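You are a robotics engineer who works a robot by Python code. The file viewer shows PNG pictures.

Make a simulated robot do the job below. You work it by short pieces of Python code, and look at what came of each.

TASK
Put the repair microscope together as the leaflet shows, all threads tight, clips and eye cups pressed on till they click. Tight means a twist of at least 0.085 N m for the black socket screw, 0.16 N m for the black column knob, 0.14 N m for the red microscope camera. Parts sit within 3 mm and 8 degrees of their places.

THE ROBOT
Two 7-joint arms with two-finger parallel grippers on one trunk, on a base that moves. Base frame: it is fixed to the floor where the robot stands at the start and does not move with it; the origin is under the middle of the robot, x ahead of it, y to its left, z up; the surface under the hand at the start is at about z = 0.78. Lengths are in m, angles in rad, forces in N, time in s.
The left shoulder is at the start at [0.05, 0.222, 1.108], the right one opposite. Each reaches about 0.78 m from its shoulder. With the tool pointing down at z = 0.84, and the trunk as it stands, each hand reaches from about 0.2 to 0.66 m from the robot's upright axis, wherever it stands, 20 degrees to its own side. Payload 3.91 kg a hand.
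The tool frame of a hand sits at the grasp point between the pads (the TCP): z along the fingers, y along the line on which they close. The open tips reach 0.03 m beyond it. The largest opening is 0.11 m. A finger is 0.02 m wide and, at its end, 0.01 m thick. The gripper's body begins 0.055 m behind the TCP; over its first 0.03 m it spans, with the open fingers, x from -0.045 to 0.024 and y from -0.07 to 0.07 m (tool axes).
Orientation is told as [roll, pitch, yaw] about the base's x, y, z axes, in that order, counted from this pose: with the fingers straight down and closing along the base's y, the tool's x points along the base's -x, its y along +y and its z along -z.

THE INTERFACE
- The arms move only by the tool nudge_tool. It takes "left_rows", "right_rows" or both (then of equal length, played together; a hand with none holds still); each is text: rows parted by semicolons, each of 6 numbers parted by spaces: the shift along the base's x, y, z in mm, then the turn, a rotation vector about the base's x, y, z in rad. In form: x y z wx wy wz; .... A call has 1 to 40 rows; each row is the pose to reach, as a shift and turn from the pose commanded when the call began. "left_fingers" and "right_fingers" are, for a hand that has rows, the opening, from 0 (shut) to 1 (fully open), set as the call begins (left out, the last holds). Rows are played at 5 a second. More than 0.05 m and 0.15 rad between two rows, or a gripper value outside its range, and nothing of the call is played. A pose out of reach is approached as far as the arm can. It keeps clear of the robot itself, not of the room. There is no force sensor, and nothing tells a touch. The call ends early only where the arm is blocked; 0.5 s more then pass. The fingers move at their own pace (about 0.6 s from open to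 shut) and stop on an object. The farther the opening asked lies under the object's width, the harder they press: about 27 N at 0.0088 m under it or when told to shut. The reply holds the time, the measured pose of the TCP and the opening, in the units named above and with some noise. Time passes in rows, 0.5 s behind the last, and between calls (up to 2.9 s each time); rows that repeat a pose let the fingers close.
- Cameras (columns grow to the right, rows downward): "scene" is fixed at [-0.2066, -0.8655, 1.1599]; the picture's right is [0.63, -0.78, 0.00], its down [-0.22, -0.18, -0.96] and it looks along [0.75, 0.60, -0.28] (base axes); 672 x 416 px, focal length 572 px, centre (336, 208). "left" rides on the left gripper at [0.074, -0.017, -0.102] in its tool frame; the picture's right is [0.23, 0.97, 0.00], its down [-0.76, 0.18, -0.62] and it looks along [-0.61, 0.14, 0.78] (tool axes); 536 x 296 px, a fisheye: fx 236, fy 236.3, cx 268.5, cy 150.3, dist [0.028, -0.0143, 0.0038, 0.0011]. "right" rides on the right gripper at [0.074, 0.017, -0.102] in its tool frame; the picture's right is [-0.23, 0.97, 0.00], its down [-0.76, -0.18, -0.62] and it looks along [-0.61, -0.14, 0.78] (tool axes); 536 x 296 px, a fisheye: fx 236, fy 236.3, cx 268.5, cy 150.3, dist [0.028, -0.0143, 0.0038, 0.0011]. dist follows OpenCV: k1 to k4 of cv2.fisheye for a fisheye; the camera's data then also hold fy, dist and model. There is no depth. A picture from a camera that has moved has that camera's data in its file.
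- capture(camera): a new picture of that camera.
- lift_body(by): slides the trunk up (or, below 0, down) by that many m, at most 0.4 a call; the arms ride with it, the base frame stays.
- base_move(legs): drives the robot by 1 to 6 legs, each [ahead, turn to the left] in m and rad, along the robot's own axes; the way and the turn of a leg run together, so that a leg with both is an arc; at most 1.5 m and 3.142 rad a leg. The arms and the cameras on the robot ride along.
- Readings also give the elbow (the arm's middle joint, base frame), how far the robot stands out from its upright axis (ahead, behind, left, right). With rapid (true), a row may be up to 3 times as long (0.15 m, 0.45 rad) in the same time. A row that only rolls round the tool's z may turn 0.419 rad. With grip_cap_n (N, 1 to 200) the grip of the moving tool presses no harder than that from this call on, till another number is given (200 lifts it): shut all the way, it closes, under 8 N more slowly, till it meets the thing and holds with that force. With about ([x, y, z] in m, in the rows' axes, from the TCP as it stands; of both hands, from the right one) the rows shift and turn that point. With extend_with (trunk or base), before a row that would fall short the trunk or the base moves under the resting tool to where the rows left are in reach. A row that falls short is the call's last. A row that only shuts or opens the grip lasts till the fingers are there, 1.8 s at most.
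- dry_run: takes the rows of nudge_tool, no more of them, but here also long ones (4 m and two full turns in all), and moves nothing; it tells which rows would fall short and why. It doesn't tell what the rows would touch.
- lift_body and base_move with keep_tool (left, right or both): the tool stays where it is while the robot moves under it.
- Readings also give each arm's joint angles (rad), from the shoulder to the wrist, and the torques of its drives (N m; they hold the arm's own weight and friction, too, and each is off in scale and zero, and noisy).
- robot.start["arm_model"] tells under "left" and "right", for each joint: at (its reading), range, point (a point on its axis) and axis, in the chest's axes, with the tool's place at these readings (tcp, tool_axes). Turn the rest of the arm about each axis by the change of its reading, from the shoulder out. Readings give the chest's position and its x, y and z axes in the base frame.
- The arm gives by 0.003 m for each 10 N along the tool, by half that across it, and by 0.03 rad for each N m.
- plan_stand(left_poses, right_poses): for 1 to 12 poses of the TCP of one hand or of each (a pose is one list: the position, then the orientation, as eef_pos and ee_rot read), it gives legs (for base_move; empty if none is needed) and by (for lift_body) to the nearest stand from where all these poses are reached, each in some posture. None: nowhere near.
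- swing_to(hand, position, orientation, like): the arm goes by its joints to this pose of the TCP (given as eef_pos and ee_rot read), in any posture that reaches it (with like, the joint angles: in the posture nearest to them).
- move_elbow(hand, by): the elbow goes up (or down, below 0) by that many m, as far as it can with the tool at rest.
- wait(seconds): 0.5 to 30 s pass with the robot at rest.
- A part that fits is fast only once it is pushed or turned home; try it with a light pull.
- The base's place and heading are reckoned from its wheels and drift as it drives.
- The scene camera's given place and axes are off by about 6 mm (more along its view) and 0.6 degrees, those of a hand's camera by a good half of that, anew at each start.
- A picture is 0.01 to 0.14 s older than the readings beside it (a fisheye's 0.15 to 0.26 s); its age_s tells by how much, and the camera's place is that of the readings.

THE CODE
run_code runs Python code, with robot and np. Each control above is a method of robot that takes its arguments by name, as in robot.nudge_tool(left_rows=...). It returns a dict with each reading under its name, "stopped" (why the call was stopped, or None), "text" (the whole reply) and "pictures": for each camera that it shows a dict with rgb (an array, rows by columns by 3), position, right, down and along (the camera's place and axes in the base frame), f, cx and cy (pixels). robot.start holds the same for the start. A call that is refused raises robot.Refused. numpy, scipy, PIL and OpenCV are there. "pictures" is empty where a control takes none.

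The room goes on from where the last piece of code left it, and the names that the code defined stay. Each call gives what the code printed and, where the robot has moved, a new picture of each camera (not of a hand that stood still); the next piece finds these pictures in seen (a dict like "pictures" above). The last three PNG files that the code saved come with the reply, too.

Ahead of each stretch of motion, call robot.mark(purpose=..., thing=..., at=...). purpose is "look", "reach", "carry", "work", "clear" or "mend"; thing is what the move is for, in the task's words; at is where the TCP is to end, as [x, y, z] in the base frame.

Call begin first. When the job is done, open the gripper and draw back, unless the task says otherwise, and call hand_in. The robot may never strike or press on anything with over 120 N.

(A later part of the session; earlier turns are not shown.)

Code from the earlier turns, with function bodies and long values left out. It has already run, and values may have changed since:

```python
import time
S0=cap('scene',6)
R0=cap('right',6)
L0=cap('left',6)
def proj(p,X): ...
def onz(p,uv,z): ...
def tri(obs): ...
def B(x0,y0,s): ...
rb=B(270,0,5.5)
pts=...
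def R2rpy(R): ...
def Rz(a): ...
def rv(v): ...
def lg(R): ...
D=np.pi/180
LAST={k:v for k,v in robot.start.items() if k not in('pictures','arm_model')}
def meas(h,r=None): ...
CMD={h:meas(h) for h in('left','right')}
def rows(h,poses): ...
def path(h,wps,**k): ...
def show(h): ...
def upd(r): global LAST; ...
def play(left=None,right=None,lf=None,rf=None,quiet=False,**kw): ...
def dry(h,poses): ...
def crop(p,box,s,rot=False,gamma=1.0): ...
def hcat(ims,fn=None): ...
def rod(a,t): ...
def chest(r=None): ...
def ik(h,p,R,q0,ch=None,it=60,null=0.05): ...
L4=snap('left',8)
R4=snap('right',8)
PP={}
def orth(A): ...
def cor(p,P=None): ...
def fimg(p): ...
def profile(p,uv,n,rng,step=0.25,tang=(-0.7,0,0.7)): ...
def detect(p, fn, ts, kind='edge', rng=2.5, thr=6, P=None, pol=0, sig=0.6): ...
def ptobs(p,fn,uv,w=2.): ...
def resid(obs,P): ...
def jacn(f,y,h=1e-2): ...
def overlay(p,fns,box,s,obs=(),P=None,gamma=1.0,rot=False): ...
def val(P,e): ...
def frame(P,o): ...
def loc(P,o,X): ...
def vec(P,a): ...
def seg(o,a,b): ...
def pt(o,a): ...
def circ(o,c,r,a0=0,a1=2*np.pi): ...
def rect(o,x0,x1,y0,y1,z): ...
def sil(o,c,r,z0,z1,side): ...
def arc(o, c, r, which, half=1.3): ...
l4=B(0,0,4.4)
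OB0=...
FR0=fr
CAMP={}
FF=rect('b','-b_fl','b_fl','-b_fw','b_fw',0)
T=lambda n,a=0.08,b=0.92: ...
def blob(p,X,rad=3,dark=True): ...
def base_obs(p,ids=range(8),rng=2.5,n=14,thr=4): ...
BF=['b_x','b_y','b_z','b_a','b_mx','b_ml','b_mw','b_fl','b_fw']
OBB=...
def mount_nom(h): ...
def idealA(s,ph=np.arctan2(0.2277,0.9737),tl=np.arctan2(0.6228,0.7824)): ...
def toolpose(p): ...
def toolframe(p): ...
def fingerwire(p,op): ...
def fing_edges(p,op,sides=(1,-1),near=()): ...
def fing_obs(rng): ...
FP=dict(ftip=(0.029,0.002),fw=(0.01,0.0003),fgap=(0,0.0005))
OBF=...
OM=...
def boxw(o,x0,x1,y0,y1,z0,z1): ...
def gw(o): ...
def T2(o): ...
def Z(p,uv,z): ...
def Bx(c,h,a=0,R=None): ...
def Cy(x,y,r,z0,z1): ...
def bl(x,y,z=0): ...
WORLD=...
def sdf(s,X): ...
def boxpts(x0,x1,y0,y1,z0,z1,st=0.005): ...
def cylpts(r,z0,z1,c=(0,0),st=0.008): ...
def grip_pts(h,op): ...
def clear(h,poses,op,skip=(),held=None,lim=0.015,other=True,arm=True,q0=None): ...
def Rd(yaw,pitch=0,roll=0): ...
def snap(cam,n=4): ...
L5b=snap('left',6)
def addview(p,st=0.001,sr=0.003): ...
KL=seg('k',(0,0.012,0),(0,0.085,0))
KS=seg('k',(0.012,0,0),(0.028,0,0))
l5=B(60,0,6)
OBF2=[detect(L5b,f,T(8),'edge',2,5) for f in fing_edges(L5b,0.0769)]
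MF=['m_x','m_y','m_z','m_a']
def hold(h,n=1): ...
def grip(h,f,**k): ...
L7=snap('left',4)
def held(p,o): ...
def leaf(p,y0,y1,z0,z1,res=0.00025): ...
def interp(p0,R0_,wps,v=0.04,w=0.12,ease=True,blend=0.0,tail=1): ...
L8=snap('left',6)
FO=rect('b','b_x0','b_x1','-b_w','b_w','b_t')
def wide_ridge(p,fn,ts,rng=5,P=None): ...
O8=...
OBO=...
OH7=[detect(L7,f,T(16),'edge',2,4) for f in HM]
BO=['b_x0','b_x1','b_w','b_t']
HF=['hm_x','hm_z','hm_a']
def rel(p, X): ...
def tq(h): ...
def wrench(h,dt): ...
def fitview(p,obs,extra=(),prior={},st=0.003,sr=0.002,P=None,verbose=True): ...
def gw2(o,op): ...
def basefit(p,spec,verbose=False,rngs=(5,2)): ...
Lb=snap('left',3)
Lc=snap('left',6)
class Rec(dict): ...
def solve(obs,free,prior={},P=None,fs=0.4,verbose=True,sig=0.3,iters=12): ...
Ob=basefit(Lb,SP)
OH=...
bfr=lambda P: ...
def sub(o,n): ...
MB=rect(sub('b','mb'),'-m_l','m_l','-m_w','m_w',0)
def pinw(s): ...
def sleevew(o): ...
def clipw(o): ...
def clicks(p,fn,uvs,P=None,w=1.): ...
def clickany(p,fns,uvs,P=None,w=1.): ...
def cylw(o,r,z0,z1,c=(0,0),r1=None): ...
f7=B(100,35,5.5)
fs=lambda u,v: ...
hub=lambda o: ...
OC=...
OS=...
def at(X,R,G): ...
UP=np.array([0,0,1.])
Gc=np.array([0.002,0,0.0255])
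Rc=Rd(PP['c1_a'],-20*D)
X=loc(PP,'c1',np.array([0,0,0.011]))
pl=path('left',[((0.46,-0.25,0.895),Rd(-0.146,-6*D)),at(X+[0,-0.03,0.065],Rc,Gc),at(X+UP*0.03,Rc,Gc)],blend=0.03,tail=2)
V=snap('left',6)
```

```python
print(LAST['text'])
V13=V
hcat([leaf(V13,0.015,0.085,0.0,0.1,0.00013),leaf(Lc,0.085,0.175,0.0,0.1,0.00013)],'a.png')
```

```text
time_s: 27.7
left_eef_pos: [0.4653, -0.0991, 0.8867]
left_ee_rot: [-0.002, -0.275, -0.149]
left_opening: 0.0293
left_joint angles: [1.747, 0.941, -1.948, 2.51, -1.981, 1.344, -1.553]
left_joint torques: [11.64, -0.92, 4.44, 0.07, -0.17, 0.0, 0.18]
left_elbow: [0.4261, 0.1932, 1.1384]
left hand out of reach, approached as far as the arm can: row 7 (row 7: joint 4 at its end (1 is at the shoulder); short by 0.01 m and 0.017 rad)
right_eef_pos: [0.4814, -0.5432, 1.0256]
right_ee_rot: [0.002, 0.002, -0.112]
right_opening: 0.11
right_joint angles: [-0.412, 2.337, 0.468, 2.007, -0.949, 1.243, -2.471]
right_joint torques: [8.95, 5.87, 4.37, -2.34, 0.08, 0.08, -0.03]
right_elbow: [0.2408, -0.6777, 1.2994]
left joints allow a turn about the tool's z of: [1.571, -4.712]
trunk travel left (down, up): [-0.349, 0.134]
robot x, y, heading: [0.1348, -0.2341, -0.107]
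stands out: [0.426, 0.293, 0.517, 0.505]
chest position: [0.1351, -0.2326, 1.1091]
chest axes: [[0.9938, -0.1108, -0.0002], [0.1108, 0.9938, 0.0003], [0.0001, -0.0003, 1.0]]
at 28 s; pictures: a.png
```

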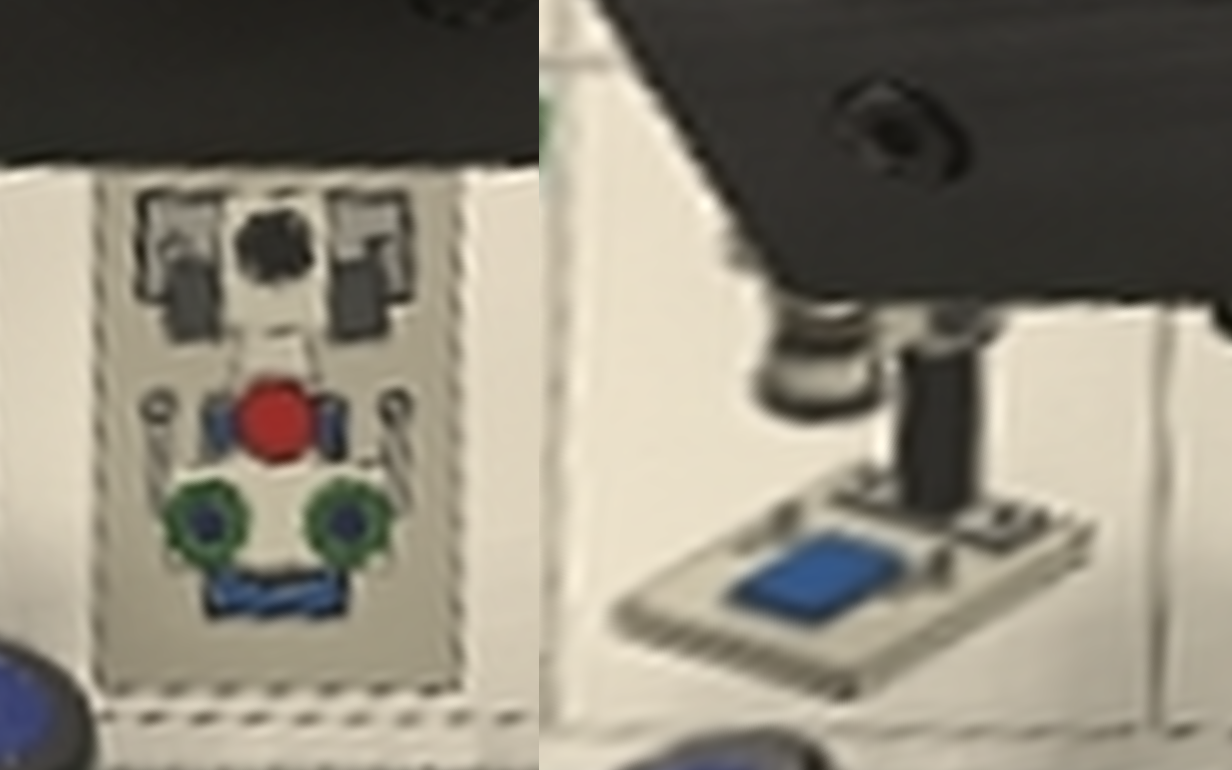

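```python
def play(left=None,right=None,lf=None,rf=None,quiet=False,check=True,**kw):
    n=max(len(left or []),len(right or []));T_={}
    for h,ps in(('left',left),('right',right)):
        if ps: T_[h]=list(ps)+[ps[-1]]*(n-len(ps))
    for i in range(0,n,40):
        a={}
        for h in T_:a[h+'_rows']=rows(h,T_[h][i:i+40])
        if check and n>3:
            t=robot.dry_run(**a)['text']
            if 'every row is in reach' not in t:raise RuntimeError(t)
        a.update(kw)
        for h,f in(('left',lf),('right',rf)):
            if h in T_ and f is not None and i==0:a[h+'_fingers']=float(f)
        r=robot.nudge_tool(**a);upd(r)
        for h in T_: CMD[h]=(np.array(T_[h][i:i+40][-1][0],float),T_[h][i:i+40][-1][1])
        odd=[l for l in r['text'].split('\n') if not any(l.startswith(k) for k in('time_s','left_','right_','trunk travel','robot x','stands out','chest ','left joints allow','right joints allow'))]
        if r['stopped'] or odd:
            print('STOPPED',r['stopped'],odd)
            for h in T_: show(h)
            if r['stopped'] or any('out of reach' in l for l in odd):
                for h in T_:CMD[h]=meas(h)
                raise RuntimeError('short')
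    if not quiet:
        for h in T_: show(h)
    return r
CMD['left']=meas('left')
def lift(by,keep=None):
    c0=chest()[0];r=robot.lift_body(by=by,keep_tool=keep) if keep else robot.lift_body(by=by);upd(r);print(r['stopped'],LAST['chest position'],LAST['trunk travel left (down, up)'])
    for h in CMD:
        if keep not in(h,'both'):CMD[h]=(CMD[h][0]+[0,0,by],CMD[h][1])
        show(h)
robot.mark(purpose='reach',thing='clip',at=at(X,Rc,Gc)[0].tolist())
lift(0.10,'left')
pl=path('left',[at(X+[0,-0.02,0.06],Rc,Gc),at(X+UP*0.03,Rc,Gc)],blend=0.02,tail=3)
clear('left',pl+[at(X,Rc,Gc)],0.024);dry('left',pl+[at(X,Rc,Gc)])
```

```text
None [0.1351, -0.2331, 1.2063] [-0.449, 0.034]
left pos [ 0.4655 -0.0991  0.8863] rpy(deg) [ -0.1 -15.8  -8.4] open 0.0293 err mm [ 0.2  0.  -0.4] deg [ 0.05 -0.01  0.13] q [ 1.51  0.85 -2.13  2.37 -2.35  1.21 -1.45]
right pos [ 0.4814 -0.5443  1.1245] rpy(deg) [ 0.   0.  -6.2] open 0.11 err mm [ 1.2 -0.4  1.3] deg [-0.07 -0.05  0.24] q [-0.41  2.34  0.47  2.   -0.94  1.24 -2.48]
left 9 rows; near: finger-clip2 4.6@8, finger-table 5.0@8, finger-clip1 5.8@8 | ik err 0.0000 margin 0.09 q_end [ 0.74  1.25 -1.59  2.27 -2.71  1.04 -1.82]
every row is in reach
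at 30 s; pictures: scene, right
```

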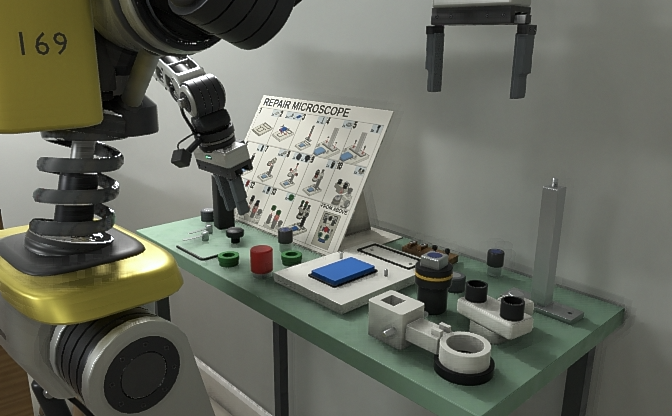

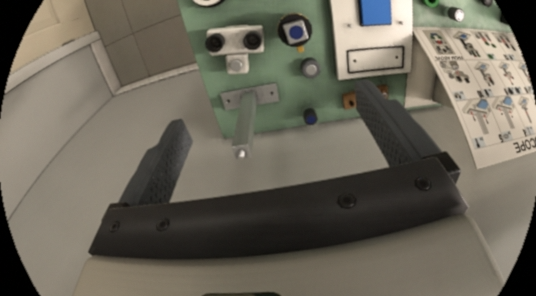

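```python
R5=snap('right',6)
play(left=pl,lf=0.2)
V=snap('left',6)
overlay(V,hub('c1')+hub('c2')+clipw('c1')[4:]+clipw('c2')[4:],(220,10,340,130),8).save('a.png')
```

```text
v14 right exact [ 0.481  -0.5439  1.1233] rpy [-0.01 -0.01 -6.27] err mm [ 0.84 -0.03  0.14] deg [-0.08 -0.06  0.16] open 0.11
left pos [ 0.4614 -0.0076  0.8443] rpy(deg) [  0.3 -20.1  -8.1] open 0.0226 err mm [-0.8 -2.1 -1.3] deg [ 0.3  -0.16  0.35] q [ 1.32  1.24 -2.16  2.35 -2.67  1.03 -1.66]
v15 left exact [ 0.4623 -0.0061  0.8454] rpy [  0.36 -20.16  -8.13] err mm [ 0.03 -0.56 -0.25] deg [ 0.31 -0.21  0.3 ] open 0.0226
at 31 s; pictures: scene, left, a.png
```

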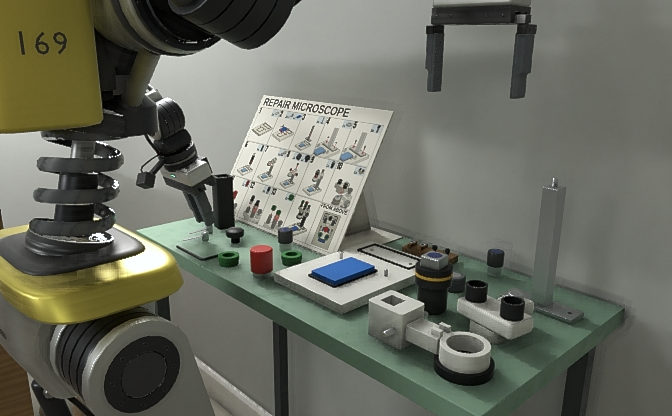

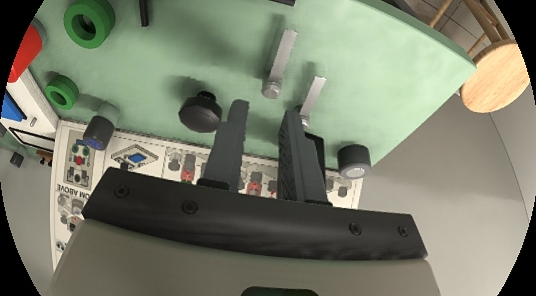

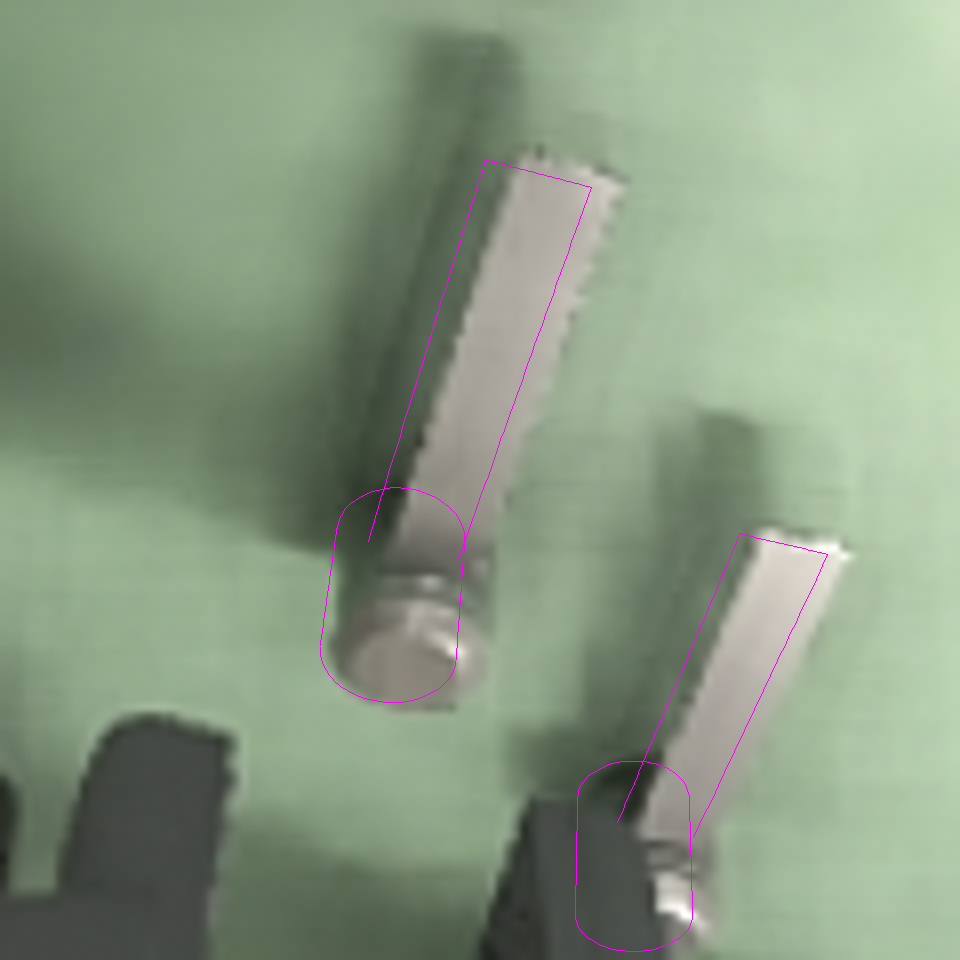

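```python
V15=V
p0,R_=CMD['left'];t0=tq('left')
play(left=path('left',[(p0+R_@np.array([0,0.0022,0])-UP*0.012,R_),(p0+R_@np.array([0,0.0022,0])-UP*0.03,R_)],v=0.02,tail=1))
print(wrench('left',tq('left')-t0))
grip('left',0.0)
V=snap('left',6);V16=V
crop(V,(215,30,325,150),8).save('a.png')
```

```text
left pos [ 0.4625 -0.005   0.8149] rpy(deg) [  0.3 -20.1  -8.1] open 0.0226 err mm [-0.  -1.7 -0.7] deg [ 0.3  -0.16  0.35] q [ 1.17  1.2  -2.09  2.26 -2.75  0.98 -1.63]
[0.1 0.5 0.7]
left pos [ 0.4625 -0.005   0.8147] rpy(deg) [  0.2 -20.1  -8.1] open 0.0132 err mm [-0.  -1.7 -0.9] deg [ 0.2  -0.14  0.31] q [ 1.17  1.2  -2.09  2.26 -2.75  0.98 -1.63]
v16 left exact [ 0.4637 -0.0041  0.8135] rpy [  0.29 -20.1   -8.13] err mm [ 1.13 -0.76 -2.18] deg [ 0.25 -0.14  0.27] open 0.0132
at 33 s; pictures: scene, left, a.png
```

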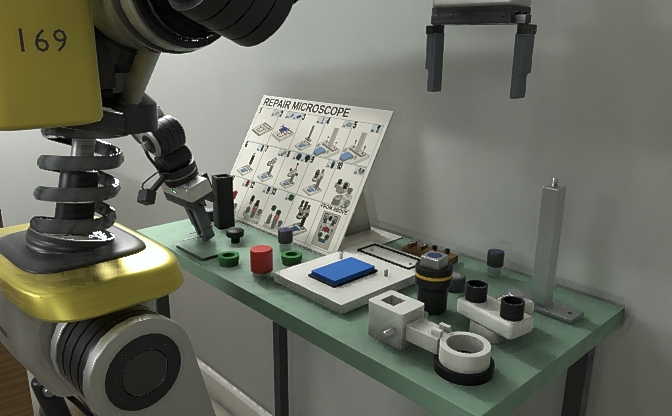

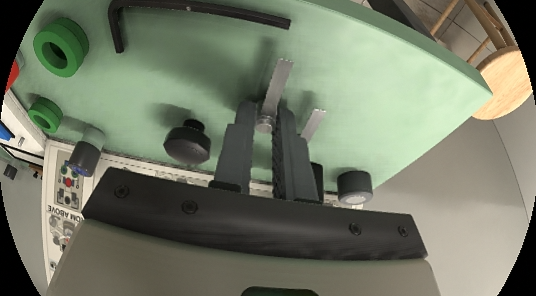

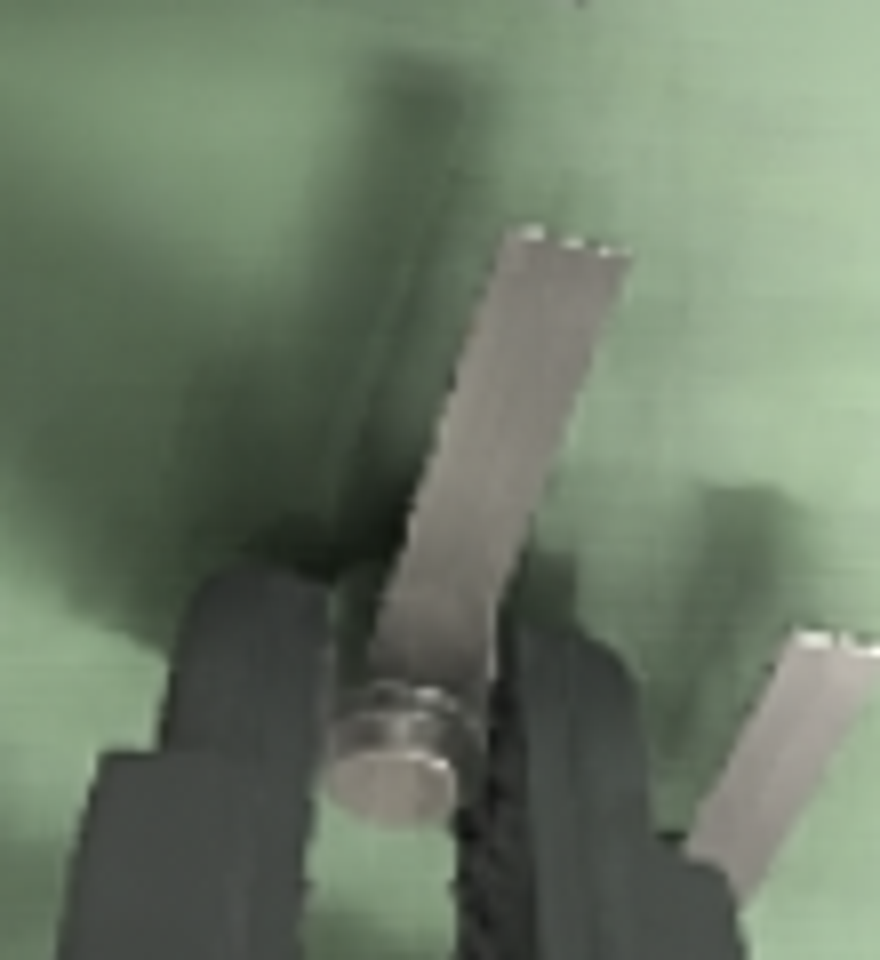

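```python
def grip_shapes(t,R,op,m=0.0015):
    S=[Bx(t+R@[-0.0105,0,-0.079],(0.0345+m,0.062+m,0.024+m),R=R),Bx(t+R@[0,0,-0.17],(0.04,0.04,0.07),R=R)]
    for s in(1,-1):S+=[Bx(t+R@[0,s*(op/2+0.005),0.0155],(0.01+m,0.005+m,0.014+m),R=R),Bx(t+R@[0,s*(op/2+0.008),-0.026],(0.0105+m,0.008+m,0.029+m),R=R)]
    return S
def occluders(p,skip=()):
    S=[s for n,ss in p.get('world',WORLD).items() if n not in skip and n not in('table','wall') for s in ss];st=p.get('st',robot.start)
    for h in('left','right'):
        t,R=toolframe(p)(PP) if h==p['cam'] else meas(h,st);S+=grip_shapes(t,R,st[h+'_opening'])
        if h==p['cam']:
            for b in p.get('heldbox',[]):S.append(Bx(t+R@b[1],b[2],R=R@b[3]))
    return S
def visible(p,X,skip=(),S=None):
    c=cor(p)['position'];d=c-X;L=np.linalg.norm(d,axis=1);s=np.r_[np.arange(0.003,0.25,0.003)];Y=X[:,None]+d[:,None]/L[:,None,None]*np.minimum(s[None,:],L[:,None]-0.012)[...,None];Y=Y.reshape(-1,3);ok=np.ones(len(X),bool)
    for sh in (S if S is not None else occluders(p,skip)):ok&=(sdf(sh,Y).reshape(len(X),-1).min(1)>0)
    uv=proj(cor(p),X)
    if p['cam']!='scene':ok&=np.hypot(uv[:,0]-268.5,uv[:,1]-150.3)<258
    return ok
def Pn(n,X,**k):
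    PP.update({n+'_x':X[0],n+'_y':X[1],n+'_z':X[2]});PP.update({n+'_'+a:b for a,b in k.items()})
for n,k in(('u1','cup1'),('u2','cup2'),('e1','eye1'),('e2','eye2'),('f1','fk'),('rd','red top'),('zm','zoom')):Pn(n,frame(PP,'p%d'%list(pts).index(k))[0])
Pn('f2',(0.5705,-0.4935,0.804));PP.update(u_i=0.0098,u_o=0.0178,e_r=0.009,f_r=0.0105,rd_r=0.0178,zm_r=0.011,cl_r=0.0068,cl_r2=0.0062,cl_l=0.048,cl_h=0.017)
BLUE=(-0.5,-0.3,0.8);GREY=(0.9,-1.1,0.2)
LM={'base':[(FO[i],'edge',1,14) for i in(0,1,2,3)]+[(f,'ridge',0.004,12) for f in FF]+[(circ('b',('b_hx','%d*b_h'%s,'b_t'),'b_hr'),'edge',-1,10) for s in(1,-1)],
'mat':[(f,'edge',BLUE,12) for f in MB[1:2]]+[(MB[3],'edge',1,12)],
'key':[(KL,'ridge',0.004,12),(KS,'ridge',0.004,6)],
'cup1':[(circ('u1',(0,0,0),'u_i'),'edge',-1,16),(arc('u1',(0,0,0),'u_o','far'),'edge',(-0.6,0,-0.6),10)],'cup2':[(circ('u2',(0,0,0),'u_i'),'edge',-1,16),(arc('u2',(0,0,0),'u_o','far'),'edge',(-0.6,0,-0.6),10)],
'eye1':[(circ('e1',(0,0,0),'e_r'),'edge',BLUE,14)],'eye2':[(circ('e2',(0,0,0),'e_r'),'edge',BLUE,14)],'zoom':[(circ('zm',(0,0,0),'zm_r'),'edge',BLUE,14)],
'fk1':[(circ('f1',(0,0,0),'f_r'),'edge',1,14)],'fk2':[(circ('f2',(0,0,0),'f_r'),'edge',1,14)],'red':[(arc('rd',(0,0,0),'rd_r','far'),'edge',(0.7,-0.7,0),12)]}
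PP['b_hr']=0.0024
def tongue(o): return [(seg(o,('-cl_l','-cl_w','cl_t'),(-0.009,'-cl_w','cl_t')),'edge',GREY,10),(seg(o,(-0.009,'cl_w','cl_t'),('-cl_l','cl_w','cl_t')),'edge',GREY,10),(seg(o,('-cl_l','cl_w','cl_t'),('-cl_l','-cl_w','cl_t')),'edge',GREY,5)]
LM['clip1']=tongue('c1');LM['clip2']=tongue('c2')
def lm_obs(p,names,rng,P=None,lm=None):
    O=[];P=P or PP;q=cor(p,P);lm=lm or LM
    for n in names:
        S=occluders(p,(n,))
        for f,kind,pol,cnt in lm[n]:
            ts=T(cnt,0.06,0.94);X=f(P,ts,q);ts=ts[visible(p,X,S=S)]
            if len(ts)==0:continue
            if kind=='ridge':
                w=pol*p['f']/np.linalg.norm(X.mean(0)-q['position']);o=wide_ridge(p,f,ts,rng+w*0.6,P) if w>3.2 else detect(p,f,ts,'dark',rng,3,P)
            else:o=detect(p,f,ts,'edge',rng,2.5,P,pol)
            o['lm']=n;O.append(o)
    return O
VO={}
def locate(p,names,rngs=(5,3,1.5),st=0.0015,sr=0.002,verbose=True):
    for rng in rngs:
        O=lm_obs(p,names,rng);fitview(p,O,st=st,sr=sr,verbose=verbose and rng==rngs[-1])
    VO[p['name']]=(p,names,O,st,sr);return O
SM=['key','cup1','cup2','eye1','fk1','red','clip1','clip2']
LFREE=[n+'_'+k for n in('u1','u2','e1','e2','f1','f2','rd','zm') for k in'xyz']+['u_i','u_o','e_r','f_r','rd_r','zm_r','k_x','k_y','k_z','k_a','c1_x','c1_y','c1_a','c2_x','c2_y','c2_a','cl_l','cl_w','cl_t','b_hr','mb_x','mb_y','mb_z','mb_a']
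PP.update(mb_rx=0,mb_ry=0)
for p in(L0,R0):p['st']=robot.start
S0['st']=robot.start
RS=['eye2','zoom','fk2']
for rng in(3,1.5):
    O=[o for p,nm in((L4,SM+RS),(L0,SM+RS),(R0,SM),(R4,RS+['cup2','eye1']),(Lc,['cup1','cup2','eye1','red']+RS),(S0,['cup1','cup2','key'])) for o in lm_obs(p,nm,rng)]
    solve(O,LFREE,{k:(PP[k],0.002) for k in LFREE if not k.endswith('_a')},verbose=rng==1.5)
OLM0=O
for p,nm,st in((V13,SM+['base','mat'],0.003),(V15,SM,0.0015),(V16,[n for n in SM if n!='clip1'],0.0015),(L7,SM,0.0015),(L5b,SM,0.004),(R5,['base','mat','cup2','eye1']+RS,0.0015),(Lc,['base','mat'],0.0015)):
    for k in addview(p):
        if p is L7:PP[k]=0.
    locate(p,nm,st=st)
```

```text
n 735 mad px 0.22 u1_x=414.7(0.1) u1_y=-136.5(0.1) u1_z=797.1(0.1) u2_x=488.1(0.1) u2_y=-218.9(0.1) u2_z=796.8(0.1) e1_x=522.8(0.1) e1_y=-171.4(0.1) e1_z=824.3(0.1) e2_x=665.9(0.3) e2_y=-521.1(0.2) e2_z=822.0(0.3) f1_x=560.0(0.3) f1_y=92.1(0.2) f1_z=802.0(0.5) f2_x=572.4(0.2) f2_y=-493.1(0.2) f2_z=802.7(0.2) rd_x=416.3(0.1) rd_y=-217.2(0.1) rd_z=826.2(0.3) zm_x=484.6(0.1) zm_y=-502.5(0.1) zm_z=865.5(0.1) u_i=10.8(0.0) u_o=18.7(0.1) e_r=8.7(0.1) f_r=10.0(0.1) rd_r=18.7(0.2) zm_r=10.5(0.1) k_x=392.4(0.3) k_y=-91.4(0.2) k_z=781.6(0.2) k_a=-148.3(4.9) c1_x=468.6(1.1) c1_y=-6.3(0.3) c1_a=-152.1(6.9) c2_x=501.5(1.2) c2_y=21.3(0.2) c2_a=-92.3(7.5) cl_l=48.3(1.2) cl_w=4.5(0.1) cl_t=11.7(0.2) b_hr=2.4(2.0) mb_x=-114.7(2.0) mb_y=-0.3(2.0) mb_z=8.4(2.0) mb_a=-3.0(1000.0)
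n 233 mad px 0.18 v13_tx=-0.4(0.1) v13_rx=-4.2(0.4) v13_ty=1.4(0.1) v13_ry=-1.3(0.7) v13_tz=-0.9(0.1) v13_rz=-1.4(0.4)
n 123 mad px 0.28 v15_tx=0.1(0.2) v15_rx=1.7(0.8) v15_ty=-1.6(0.2) v15_ry=-1.2(1.0) v15_tz=-0.4(0.1) v15_rz=-1.0(0.6)
n 93 mad px 0.24 v16_tx=-1.5(0.2) v16_rx=-0.2(0.6) v16_ty=-0.7(0.2) v16_ry=-2.1(1.0) v16_tz=0.6(0.1) v16_rz=1.3(0.8)
n 55 mad px 0.32 v4_tx=-0.4(0.3) v4_rx=0.6(1.9) v4_ty=0.7(0.3) v4_ry=-0.7(1.9) v4_tz=2.3(0.3) v4_rz=-4.2(1.2)
n 83 mad px 0.36 v2_tx=-1.4(0.3) v2_rx=-1.8(1.0) v2_ty=-1.7(0.2) v2_ry=1.4(1.5) v2_tz=3.8(0.3) v2_rz=-0.8(0.8)
n 171 mad px 0.18 v14_tx=1.0(0.6) v14_rx=-1.1(1.2) v14_ty=0.2(0.5) v14_ry=-1.0(1.4) v14_tz=-0.2(0.5) v14_rz=-1.9(0.8)
n 70 mad px 0.13 v11_tx=0.7(0.2) v11_rx=0.1(1.7) v11_ty=-0.4(0.4) v11_ry=-0.8(1.2) v11_tz=-1.9(0.2) v11_rz=-0.7(0.9)
at 33 s; pictures: none, as the robot has not moved
```

```python
def globalBA(extra_obs=[],extra_free=[],extra_pri={},verbose=('left','right','f','b_','c1','c2','cl'),redetect=True):
    O=list(OB0)+OBB+OBF+OBF2+OBO+OH7+OH+O8+Ob+OLM0+OM+list(extra_obs);pri={**CAMP,**FP,'hm_z':(0.0195,0.001),'b_w':(0.08,0.0001),'b_h':(0.045,0.0001)};vp={}
    for p in(L0,L4,R0,R4,Lb):vp.update(addview(p,0.001,0.002))
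    vp.update(addview(L8,0.004,0.002))
    for n,(p,names,Oo,st,sr) in VO.items():
        O+=Oo;vp.update(addview(p,st,sr))
    pri.update(vp);pri.update(extra_pri)
    return solve(O,FR0+list(CAMP)+BF+BO+list(FP)+MF+list(vp)+HF+['b_h','b_hx']+LFREE+list(extra_free),pri,verbose=verbose,iters=6)
t=time.time();globalBA();print(time.time()-t)
for n,(p,names,O,st,sr) in list(VO.items()):locate(p,names,(1.5,),st,sr,verbose=False)
globalBA()
def tool(p): return rel(p,np.zeros(3))[1:]
for p in(V15,V16):
    t,R=tool(p);print('tool',t,R2rpy(R)/D,'cmd diff',(t-p['cmd'][0])*1000,'hub base in tool',(frame(PP,'c1')[0]-t)@R)
# clip in the grip: upright as it stands on the table
t,R=tool(V16);Pn('hc',frame(PP,'c1')[0],a=PP['c1_a'])
for rng in(3,1.5):
    O=[detect(V16,f,T(n),'edge',rng,2.5,pol=pol) for f,k,pol,n in tongue('hc')];solve(O,['hc_x','hc_y','hc_a'])
print((frame(PP,'hc')[0]-t)@R)
PP['cl_r3']=0.0048
overlay(V16,hub('hc')+[f[0] for f in tongue('hc')]+[circ('hc',(0,0,'cl_h'),'cl_r3')],(235,50,305,140),9,O).save('a.png')
```

```text
n 2989 mad px 0.16 left_tx=2.1(0.1) left_rx=3.1(0.9) left_ty=-1.6(0.6) left_ry=4.5(0.9) left_tz=-3.7(0.8) left_rz=-5.0(0.7) right_tx=1.2(0.6) right_rx=8.9(1.6) right_ty=2.0(0.9) right_ry=-5.9(1.4) right_tz=4.1(0.9) right_rz=1.0(1.2) b_x=587.9(0.5) b_y=-362.8(0.2) b_z=798.7(0.8) b_a=-147.5(0.8) b_mx=-114.9(0.1) b_ml=47.2(0.1) b_mw=30.3(0.1) b_fl=22.1(0.1) b_fw=59.2(0.1) b_x0=-195.2(0.2) b_x1=35.3(0.2) b_w=80.1(0.1) b_t=-1.6(0.1) ftip=29.5(1.1) fw=9.8(0.1) fgap=1.2(0.3) b_h=45.0(0.1) b_hx=-0.1(0.1) f1_x=559.8(0.6) f1_y=91.9(0.2) f1_z=802.5(0.9) f2_x=572.8(0.5) f2_y=-493.2(0.3) f2_z=802.8(0.9) f_r=10.0(0.1) c1_x=450.5(1.7) c1_y=-3.7(0.3) c1_a=-160.6(15.7) c2_x=483.0(1.7) c2_y=22.9(0.3) c2_a=-118.7(16.7) cl_l=29.5(1.7) cl_w=4.2(0.0) cl_t=10.4(0.8) b_hr=2.9(0.1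)
6.1800737380981445
n 3009 mad px 0.15 left_tx=2.2(0.1) left_rx=3.5(0.9) left_ty=-1.5(0.6) left_ry=4.0(0.9) left_tz=-4.4(0.7) left_rz=-5.3(0.7) right_tx=1.2(0.6) right_rx=8.7(1.6) right_ty=2.0(0.9) right_ry=-6.0(1.4) right_tz=3.6(0.9) right_rz=1.0(1.2) b_x=587.6(0.5) b_y=-362.8(0.2) b_z=799.1(0.8) b_a=-147.6(0.8) b_mx=-114.9(0.1) b_ml=47.2(0.1) b_mw=30.3(0.1) b_fl=22.1(0.1) b_fw=59.2(0.1) b_x0=-195.2(0.2) b_x1=35.3(0.2) b_w=80.1(0.1) b_t=-1.6(0.1) ftip=29.8(1.0) fw=9.9(0.1) fgap=1.5(0.3) b_h=45.0(0.1) b_hx=-0.1(0.1) f1_x=559.2(0.5) f1_y=92.1(0.2) f1_z=803.3(0.9) f2_x=572.4(0.5) f2_y=-493.1(0.3) f2_z=803.2(0.9) f_r=10.0(0.1) c1_x=466.8(3.6) c1_y=-6.3(0.6) c1_a=-157.2(3.1) c2_x=499.4(3.6) c2_y=21.1(0.5) c2_a=-105.6(3.0) cl_l=46.3(3.6) cl_w=4.2(0.0) cl_t=10.7(0.8) b_hr=2.9(0.1)
tool [ 0.4629 -0.0076  0.8445] [  0.3081 -20.0912  -8.1312] cmd diff [ 0.6578 -2.0894 -1.1449] hub base in tool [0.0187 0.0015 0.0618]
tool [ 0.4632 -0.0049  0.8138] [  0.1896 -20.0904  -8.071 ] cmd diff [ 0.6134 -1.6154 -1.8675] hub base in tool [ 0.0081 -0.0009  0.033 ]
n 20 mad px 0.20 hc_x=467.1(0.1) hc_y=-5.4(0.2) hc_a=-136.9(5.8)
n 20 mad px 0.22 hc_x=467.1(0.1) hc_y=-5.4(0.2) hc_a=-137.3(5.8)
[ 0.0079 -0.      0.0331]
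at 33 s; pictures: a.png
```

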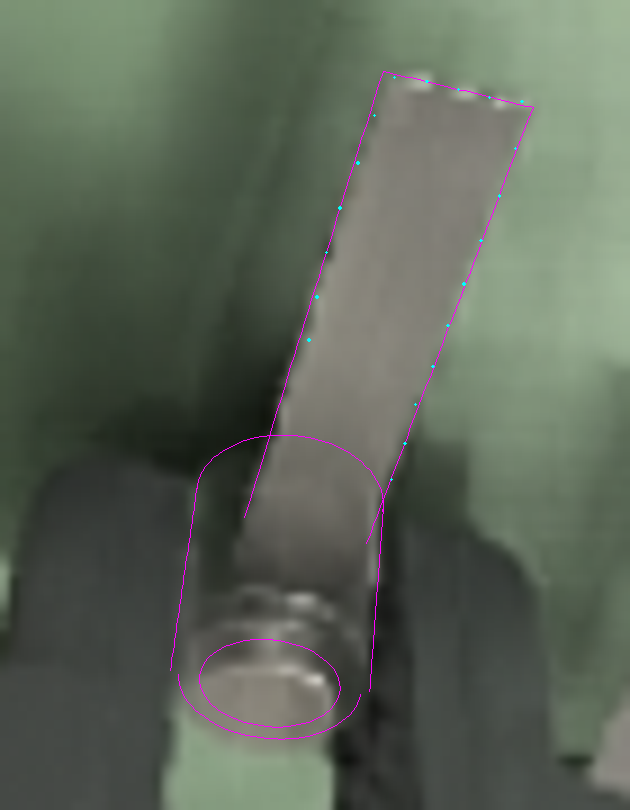

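```python
ob=[(V15,B(220,10,8)(395,663)),(L7,f7(90,445)),(L5b,l5(1247-690,494)),(L4,l4(1064,290))]
Xh,e=tri([(cor(p),uv) for p,uv in ob]);print(Xh,e)
uv=B(235,50,9)(264,706)
Xh2,e=tri([(cor(p),uv_) for p,uv_ in ob+[(V16,uv)]]);print(Xh2,e)
t,R=tool(V16)
for z in(0.796,0.797,0.798):print(z,onz(cor(V16),uv,z),(onz(cor(V16),uv,z)-t)@R)
print('table z from',frame(PP,'p%d'%list(pts).index('tableFL'))[0],PP['m_z']-0.01,PP['k_z'])
ob2=[(L7,f7(322,688)),(L4,l4(1138,388)),(V13,np.array([391.,108.5]))]
print(tri([(cor(p),uv) for p,uv in ob2]))
```

```text
[ 0.4689 -0.0067  0.7956] [array([ 1.1, -0.7]), array([0.3, 0.5]), array([-0.7,  0.3]), array([-0.3, -0.1])]
[ 0.4683 -0.0062  0.7969] [array([1.8, 0.1]), array([-0.2,  0.9]), array([-0.8,  0.4]), array([ 0. , -0.1]), array([-0.8, -1.4])]
0.796 [ 0.4709 -0.0056  0.796 ] [-0.0011  0.0004  0.0193]
0.797 [ 0.4695 -0.0056  0.797 ] [-0.0003  0.0002  0.018 ]
0.798 [ 0.4682 -0.0056  0.798 ] [ 0.0006 -0.      0.0166]
table z from [0.4175 0.1507 0.7794] 0.7793687603229644 0.7821099982939224
(array([0.4994, 0.0215, 0.7981]), [array([ 0.2, -0.2]), array([ 0.2, -0.5]), array([-0.5,  0.9])])
at 33 s; pictures: none, as the robot has not moved
```

```python
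def held_set(n,p,Xw,Rw):
    # store a world pose as a pose in the tool frame of view p
    t,R=tool(p);HOLD[n]=((np.array(Xw)-t)@R,R.T@Rw)
HOLD={}
Xtop=onz(cor(V16),uv,0.7976);Xtop[1]=(t+R@(((Xtop-t)@R)*[1,0,1]))[1]
held_set('clip',V16,Xtop-UP*0.018,Rz(-0.1373));print(HOLD['clip'][0])
def place(n,Xw,Rw):
    g,Rg=HOLD[n];R=Rw@Rg.T;return (np.array(Xw)-R@g,R)
def heldf(p,n):
    tf=toolframe(p)
    def f(P):
        t,R=tool(p) if False else tf(P)
        nm=p['name']
        if nm+'_tx' in P:
            dR=rv([P[nm+'_rx'],P[nm+'_ry'],P[nm+'_rz']]);c=cor({k:v for k,v in p.items() if k!='name'},P)['position'];t=c+np.array([P[nm+'_tx'],P[nm+'_ty'],P[nm+'_tz']])+dR@(t-c);R=dR@R
        g,Rg=HOLD[n];return t+R@g,R@Rg
    return f
WORLD.pop('clip1');LM.pop('clip1')
for n in VO:
    if 'clip1' in VO[n][1]:VO[n]=(VO[n][0],[a for a in VO[n][1] if a!='clip1'],*VO[n][2:])
pinR=bl(PP['b_px'],-0.052,PP['b_t']);Rbz=Rz(PP['b_a'])
p0,R_=CMD['left'];ph,Rh=place('clip',pinR+UP*0.018,Rbz)
pl=path('left',[(p0+UP*0.045,R_),((0.47,-0.10,0.885),R_),((ph[0]-0.01,ph[1]+0.05,0.885),Rh),(ph+UP*0.015,Rh),(ph,Rh)],blend=0.02,tail=3)
g,Rg=HOLD['clip'];hp=boxpts(-0.048,0.007,-0.007,0.007,0,0.018)@Rg.T+g
clear('left',pl+[place('clip',pinR,Rbz)],0.0132,held=hp)
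```

```text
[ 0.0065 -0.0001  0.034 ]
left 18 rows; near: held-base 0.3@17, finger-base 3.7@17, finger-mat 7.5@17, finger-clip2 13.6@0 | ik err 0.0000 margin 0.11 q_end [ 1.24 -0.2  -1.92  1.34 -2.21  1.27 -1.43]
at 33 s; pictures: none, as the robot has not moved
```

```python
robot.mark(purpose='carry',thing='clip',at=place('clip',pinR,Rbz)[0].tolist())
play(left=pl[:-1])
V=snap('left',6);V['heldbox']=[Bx(g+Rg@[-0.02,0,0.009],(0.03,0.008,0.01),R=Rg)]
locate(V,['base','mat','cup2','eye1','fk2','zoom'])
t,R=tool(V);print('hub base vs pin (base axes, mm)',(t+R@g-pinR)@Rbz*1000,'rot',lg(R@Rg@Rbz.T)/D,'cmd diff',(t-CMD['left'][0])*1000)
Sx=snap('scene',6);hf=heldf(V,'clip')
W=hub(hf)+[f[0] for f in tongue(hf)]+[circ(hf,(0,0,0.018),'cl_r3')]
hcat([overlay(V,W+pinw(-1),(235,50,305,140),9),overlay(Sx,W+pinw(-1),(355,235,410,285),15)],'a.png')
```

```text
left pos [ 0.5048 -0.4039  0.8507] rpy(deg) [  0.1 -20.4  -8.4] open 0.0132 err mm [-0.3 -0.8  1. ] deg [-0.17 -0.29  0.19] q [ 1.19 -0.17 -1.79  1.39 -2.28  1.38 -1.48]
v17 left exact [ 0.5062 -0.4041  0.8508] rpy [  0.12 -20.4   -8.39] err mm [ 1.12 -1.01  1.08] deg [-0.11 -0.3   0.25] open 0.0132
n 146 mad px 0.18 v17_tx=-0.8(0.1) v17_rx=1.7(0.5) v17_ty=-1.4(0.2) v17_ry=0.6(0.6) v17_tz=-1.3(0.1) v17_rz=0.6(0.6)
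hub base vs pin (base axes, mm) [ 0.8002 -2.0788 17.7209] rot [-0.0109 -0.267   0.2844] cmd diff [ 0.3227 -2.1954 -0.3056]
at 36 s; pictures: scene, left, a.png
```

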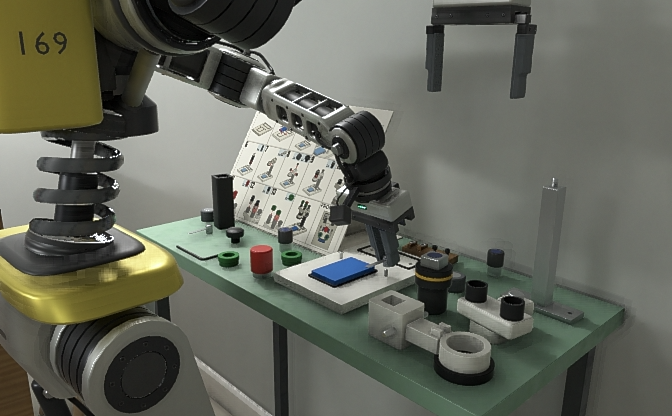

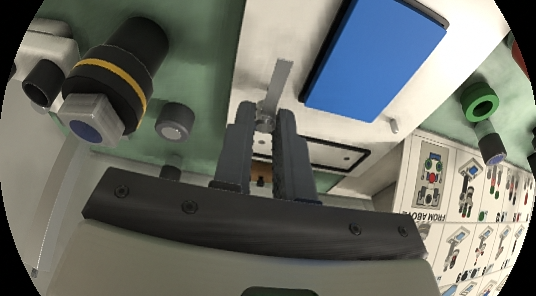

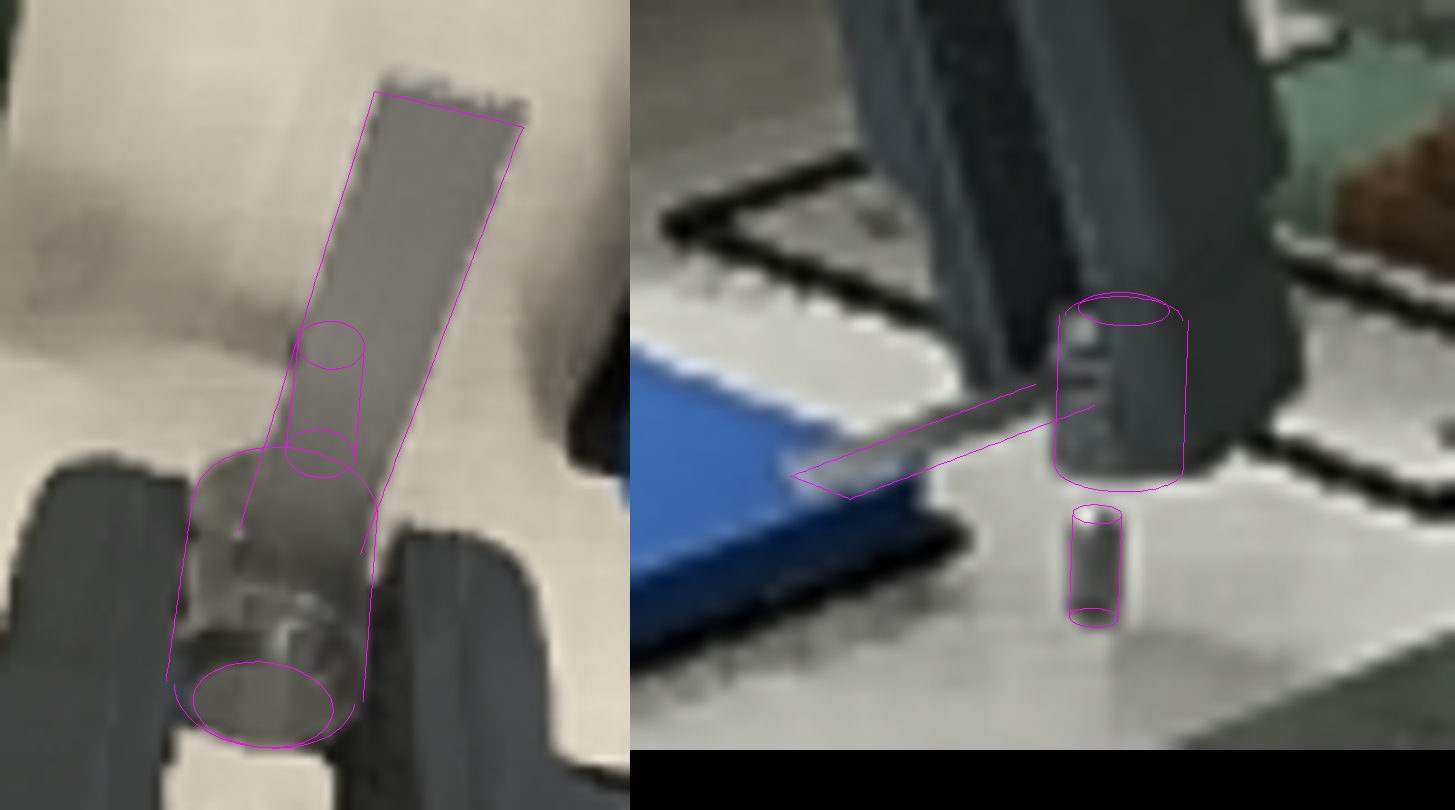

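```python
V17=V
BASEN=['base','mat','cup2','eye1','fk2','zoom']
def status(h,n,Xw,Rw,names,hb=None,rngs=(4,2,1.2),nav=4):
    V=snap(h,nav);V['heldbox']=hb or [];locate(V,names,rngs,verbose=False);t,R=tool(V);g,Rg=HOLD[n]
    e=(t+R@g-Xw);er=lg(R@Rg@Rw.T);print('  part - goal (base axes, mm)',np.round(e@Rz(PP['b_a'])*1000,2),'rot deg',np.round(er@Rz(PP['b_a'])/D,2),'| true-cmd mm',np.round((t-CMD[h][0])*1000,2),'| tq',tq(h));return V,e,er
hb=V17['heldbox']
p0,R_=CMD['left'];c=Rbz@np.array([-0.0005,0.0021,0])
robot.mark(purpose='work',thing='clip',at=(p0+c-UP*0.018).tolist())
t0=tq('left')
play(left=[(p0+c*0.7-UP*0.001,R_),(p0+c-UP*0.003,R_)]+[(p0+c-UP*z,R_) for z in(0.005,0.0075,0.010,0.010,0.010)])
V,e,er=status('left','clip',pinR,Rbz,BASEN,hb);print(wrench('left',tq('left')-t0))
Sx=snap('scene',6);hf=heldf(V,'clip');W=hub(hf)+[f[0] for f in tongue(hf)]
hcat([overlay(V,W,(235,50,305,140),6),overlay(V17,pinw(1),(380,110,410,140),12),overlay(Sx,W[:4],(355,245,410,285),11)],'a.png')
```

```text
left pos [ 0.506  -0.4009  0.8395] rpy(deg) [  0.1 -20.5  -8.4] open 0.0132 err mm [ 1.1  0.1 -0.2] deg [-0.18 -0.34  0.19] q [ 1.18 -0.17 -1.81  1.37 -2.29  1.36 -1.47]
v19 left exact [ 0.5058 -0.4014  0.8389] rpy [  0.22 -20.38  -8.47] err mm [ 0.89 -0.43 -0.83] deg [-0.01 -0.29  0.2 ] open 0.0132
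  part - goal (base axes, mm) [0.96 0.37 6.52] rot deg [ 0.03 -0.3   0.28] | true-cmd mm [ 1.01 -1.95 -1.51] | tq [14.69 -2.78  4.87  1.85 -0.23  0.08  0.17]
[ 0.2 -0.2  0.9]
at 38 s; pictures: scene, left, a.png
```

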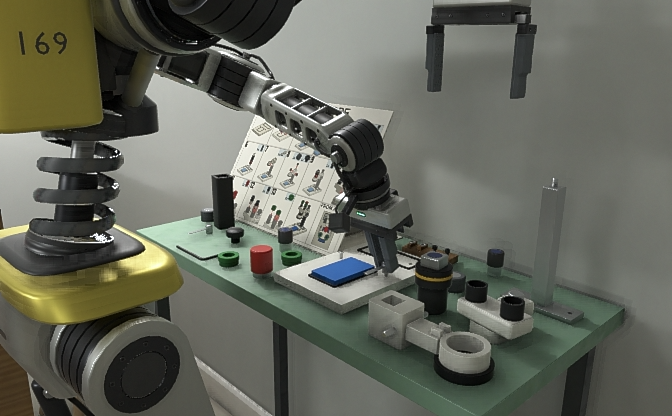

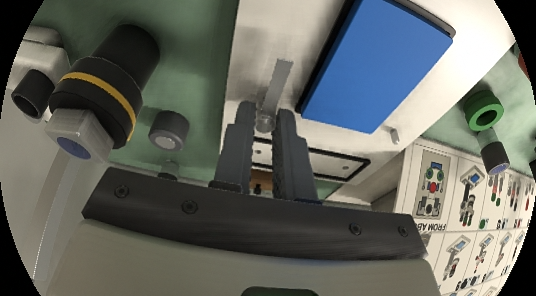

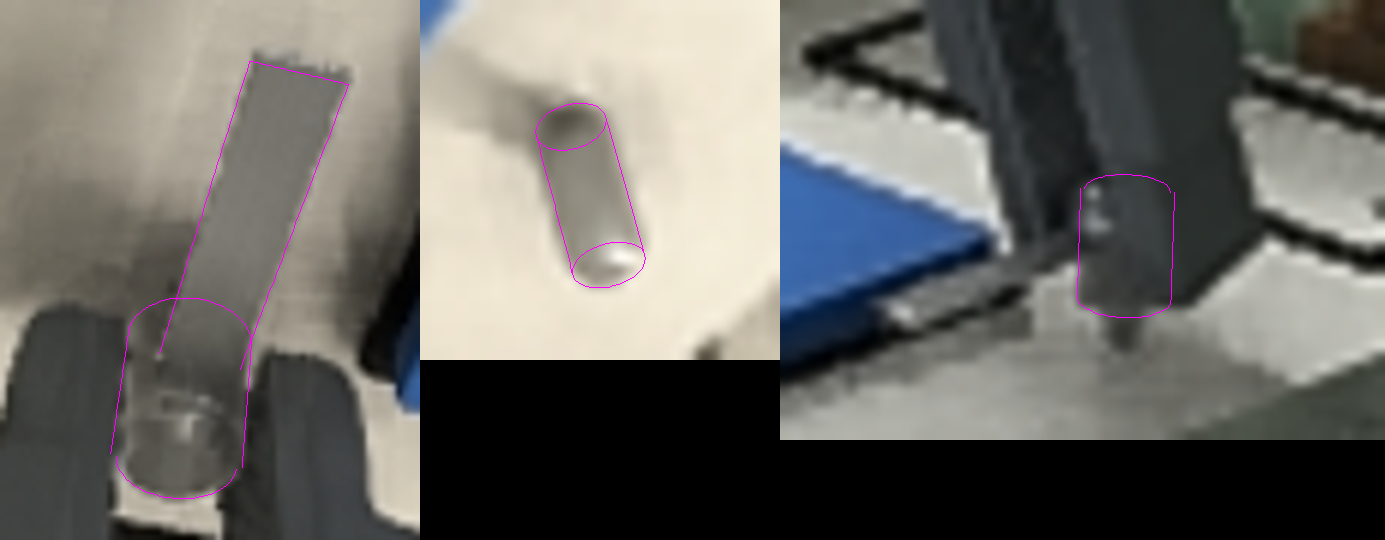

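```python
p0,R_=CMD['left'];c=Rbz@np.array([-0.0004,-0.0002,0]);t0=tq('left')
play(left=[(p0+c-UP*z,R_) for z in(0.003,0.006,0.009,0.0115,0.013,0.013,0.013)])
V,e,er=status('left','clip',pinR,Rbz,BASEN,hb);print(wrench('left',tq('left')-t0))
Sx=snap('scene',6);hf=heldf(V,'clip');W=hub(hf)+[f[0] for f in tongue(hf)]
hcat([overlay(V,W,(235,50,305,140),6),overlay(Sx,W[:4],(355,245,410,285),13)],'a.png')
```

```text
left pos [ 0.5051 -0.4025  0.8327] rpy(deg) [  0.2 -20.7  -8.4] open 0.0132 err mm [ 0.6 -1.4  6. ] deg [-0.1  -0.58  0.29] q [ 1.16 -0.17 -1.82  1.35 -2.3   1.35 -1.47]
v21 left exact [ 0.5056 -0.4018  0.8316] rpy [  0.24 -20.65  -8.49] err mm [ 1.05 -0.75  4.87] deg [-0.04 -0.56  0.19] open 0.0132
  part - goal (base axes, mm) [ 1.05  0.04 -0.54] rot deg [ 0.11 -0.54  0.27] | true-cmd mm [ 1.32 -2.17  4.41] | tq [ 8.4  -1.61  2.77  1.58  0.49 -0.68  0.16]
[ 0.5  3.6 13.7]
at 39 s; pictures: scene, left, a.png
```

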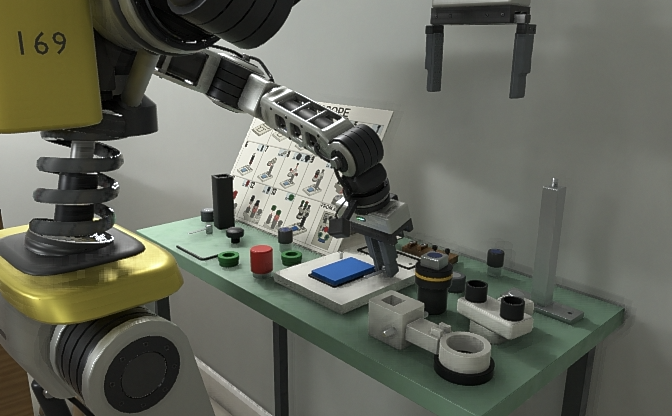

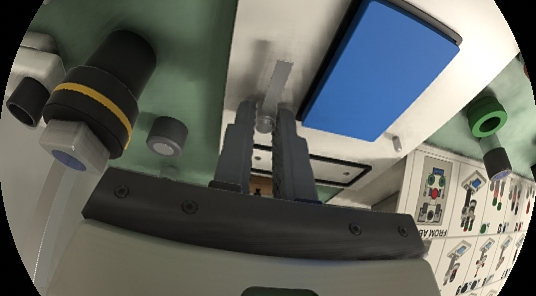

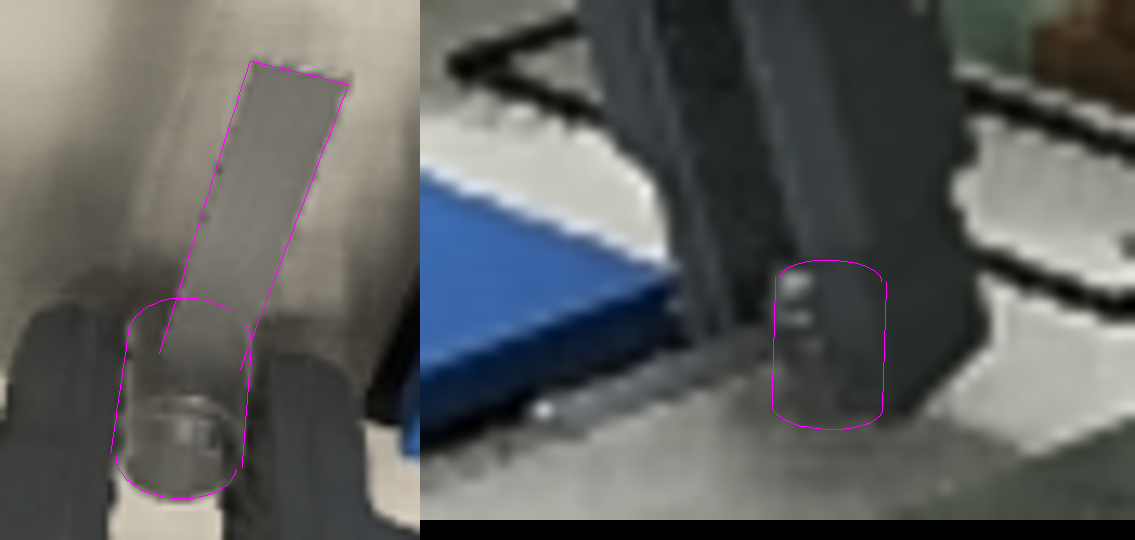

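```python
V21=V
p0,R_=CMD['left']
play(left=[(p0+UP*z,R_) for z in(0.003,0.005,0.005,0.007,0.009,0.0105,0.0105,0.0105)],grip_cap_n=3,lf=0.0)
V,e,er=status('left','clip',pinR,Rbz,BASEN,hb);print(wrench('left',tq('left')-t0))
Sx=snap('scene',6);Pn('c1',pinR,a=PP['b_a']);PP.update(cl_l=0.0485,cl_t=0.0113,cl_h=0.0175);W=hub('c1')+[f[0] for f in tongue('c1')]
hcat([overlay(V,W,(235,50,305,140),6),overlay(Sx,W,(355,245,410,285),13)],'a.png')
```

```text
left pos [ 0.5037 -0.4014  0.837 ] rpy(deg) [  0.5 -20.1  -8.7] open 0.0135 err mm [-0.8 -0.3 -0.2] deg [ 0.3  -0.07  0.12] q [ 1.17 -0.17 -1.82  1.36 -2.29  1.36 -1.48]
v23 left exact [ 0.5046 -0.4009  0.8352] rpy [  0.61 -20.17  -8.57] err mm [ 0.13  0.16 -2.  ] deg [ 0.38 -0.14  0.24] open 0.0135
  part - goal (base axes, mm) [0.1  0.15 3.55] rot deg [ 0.42 -0.09  0.28] | true-cmd mm [ 0.64 -2.14 -1.96] | tq [16.62 -3.55  5.04  1.75 -0.36  0.12  0.13]
[-0.3 -0.1 -2.3]
at 41 s; pictures: scene, left, a.png
```

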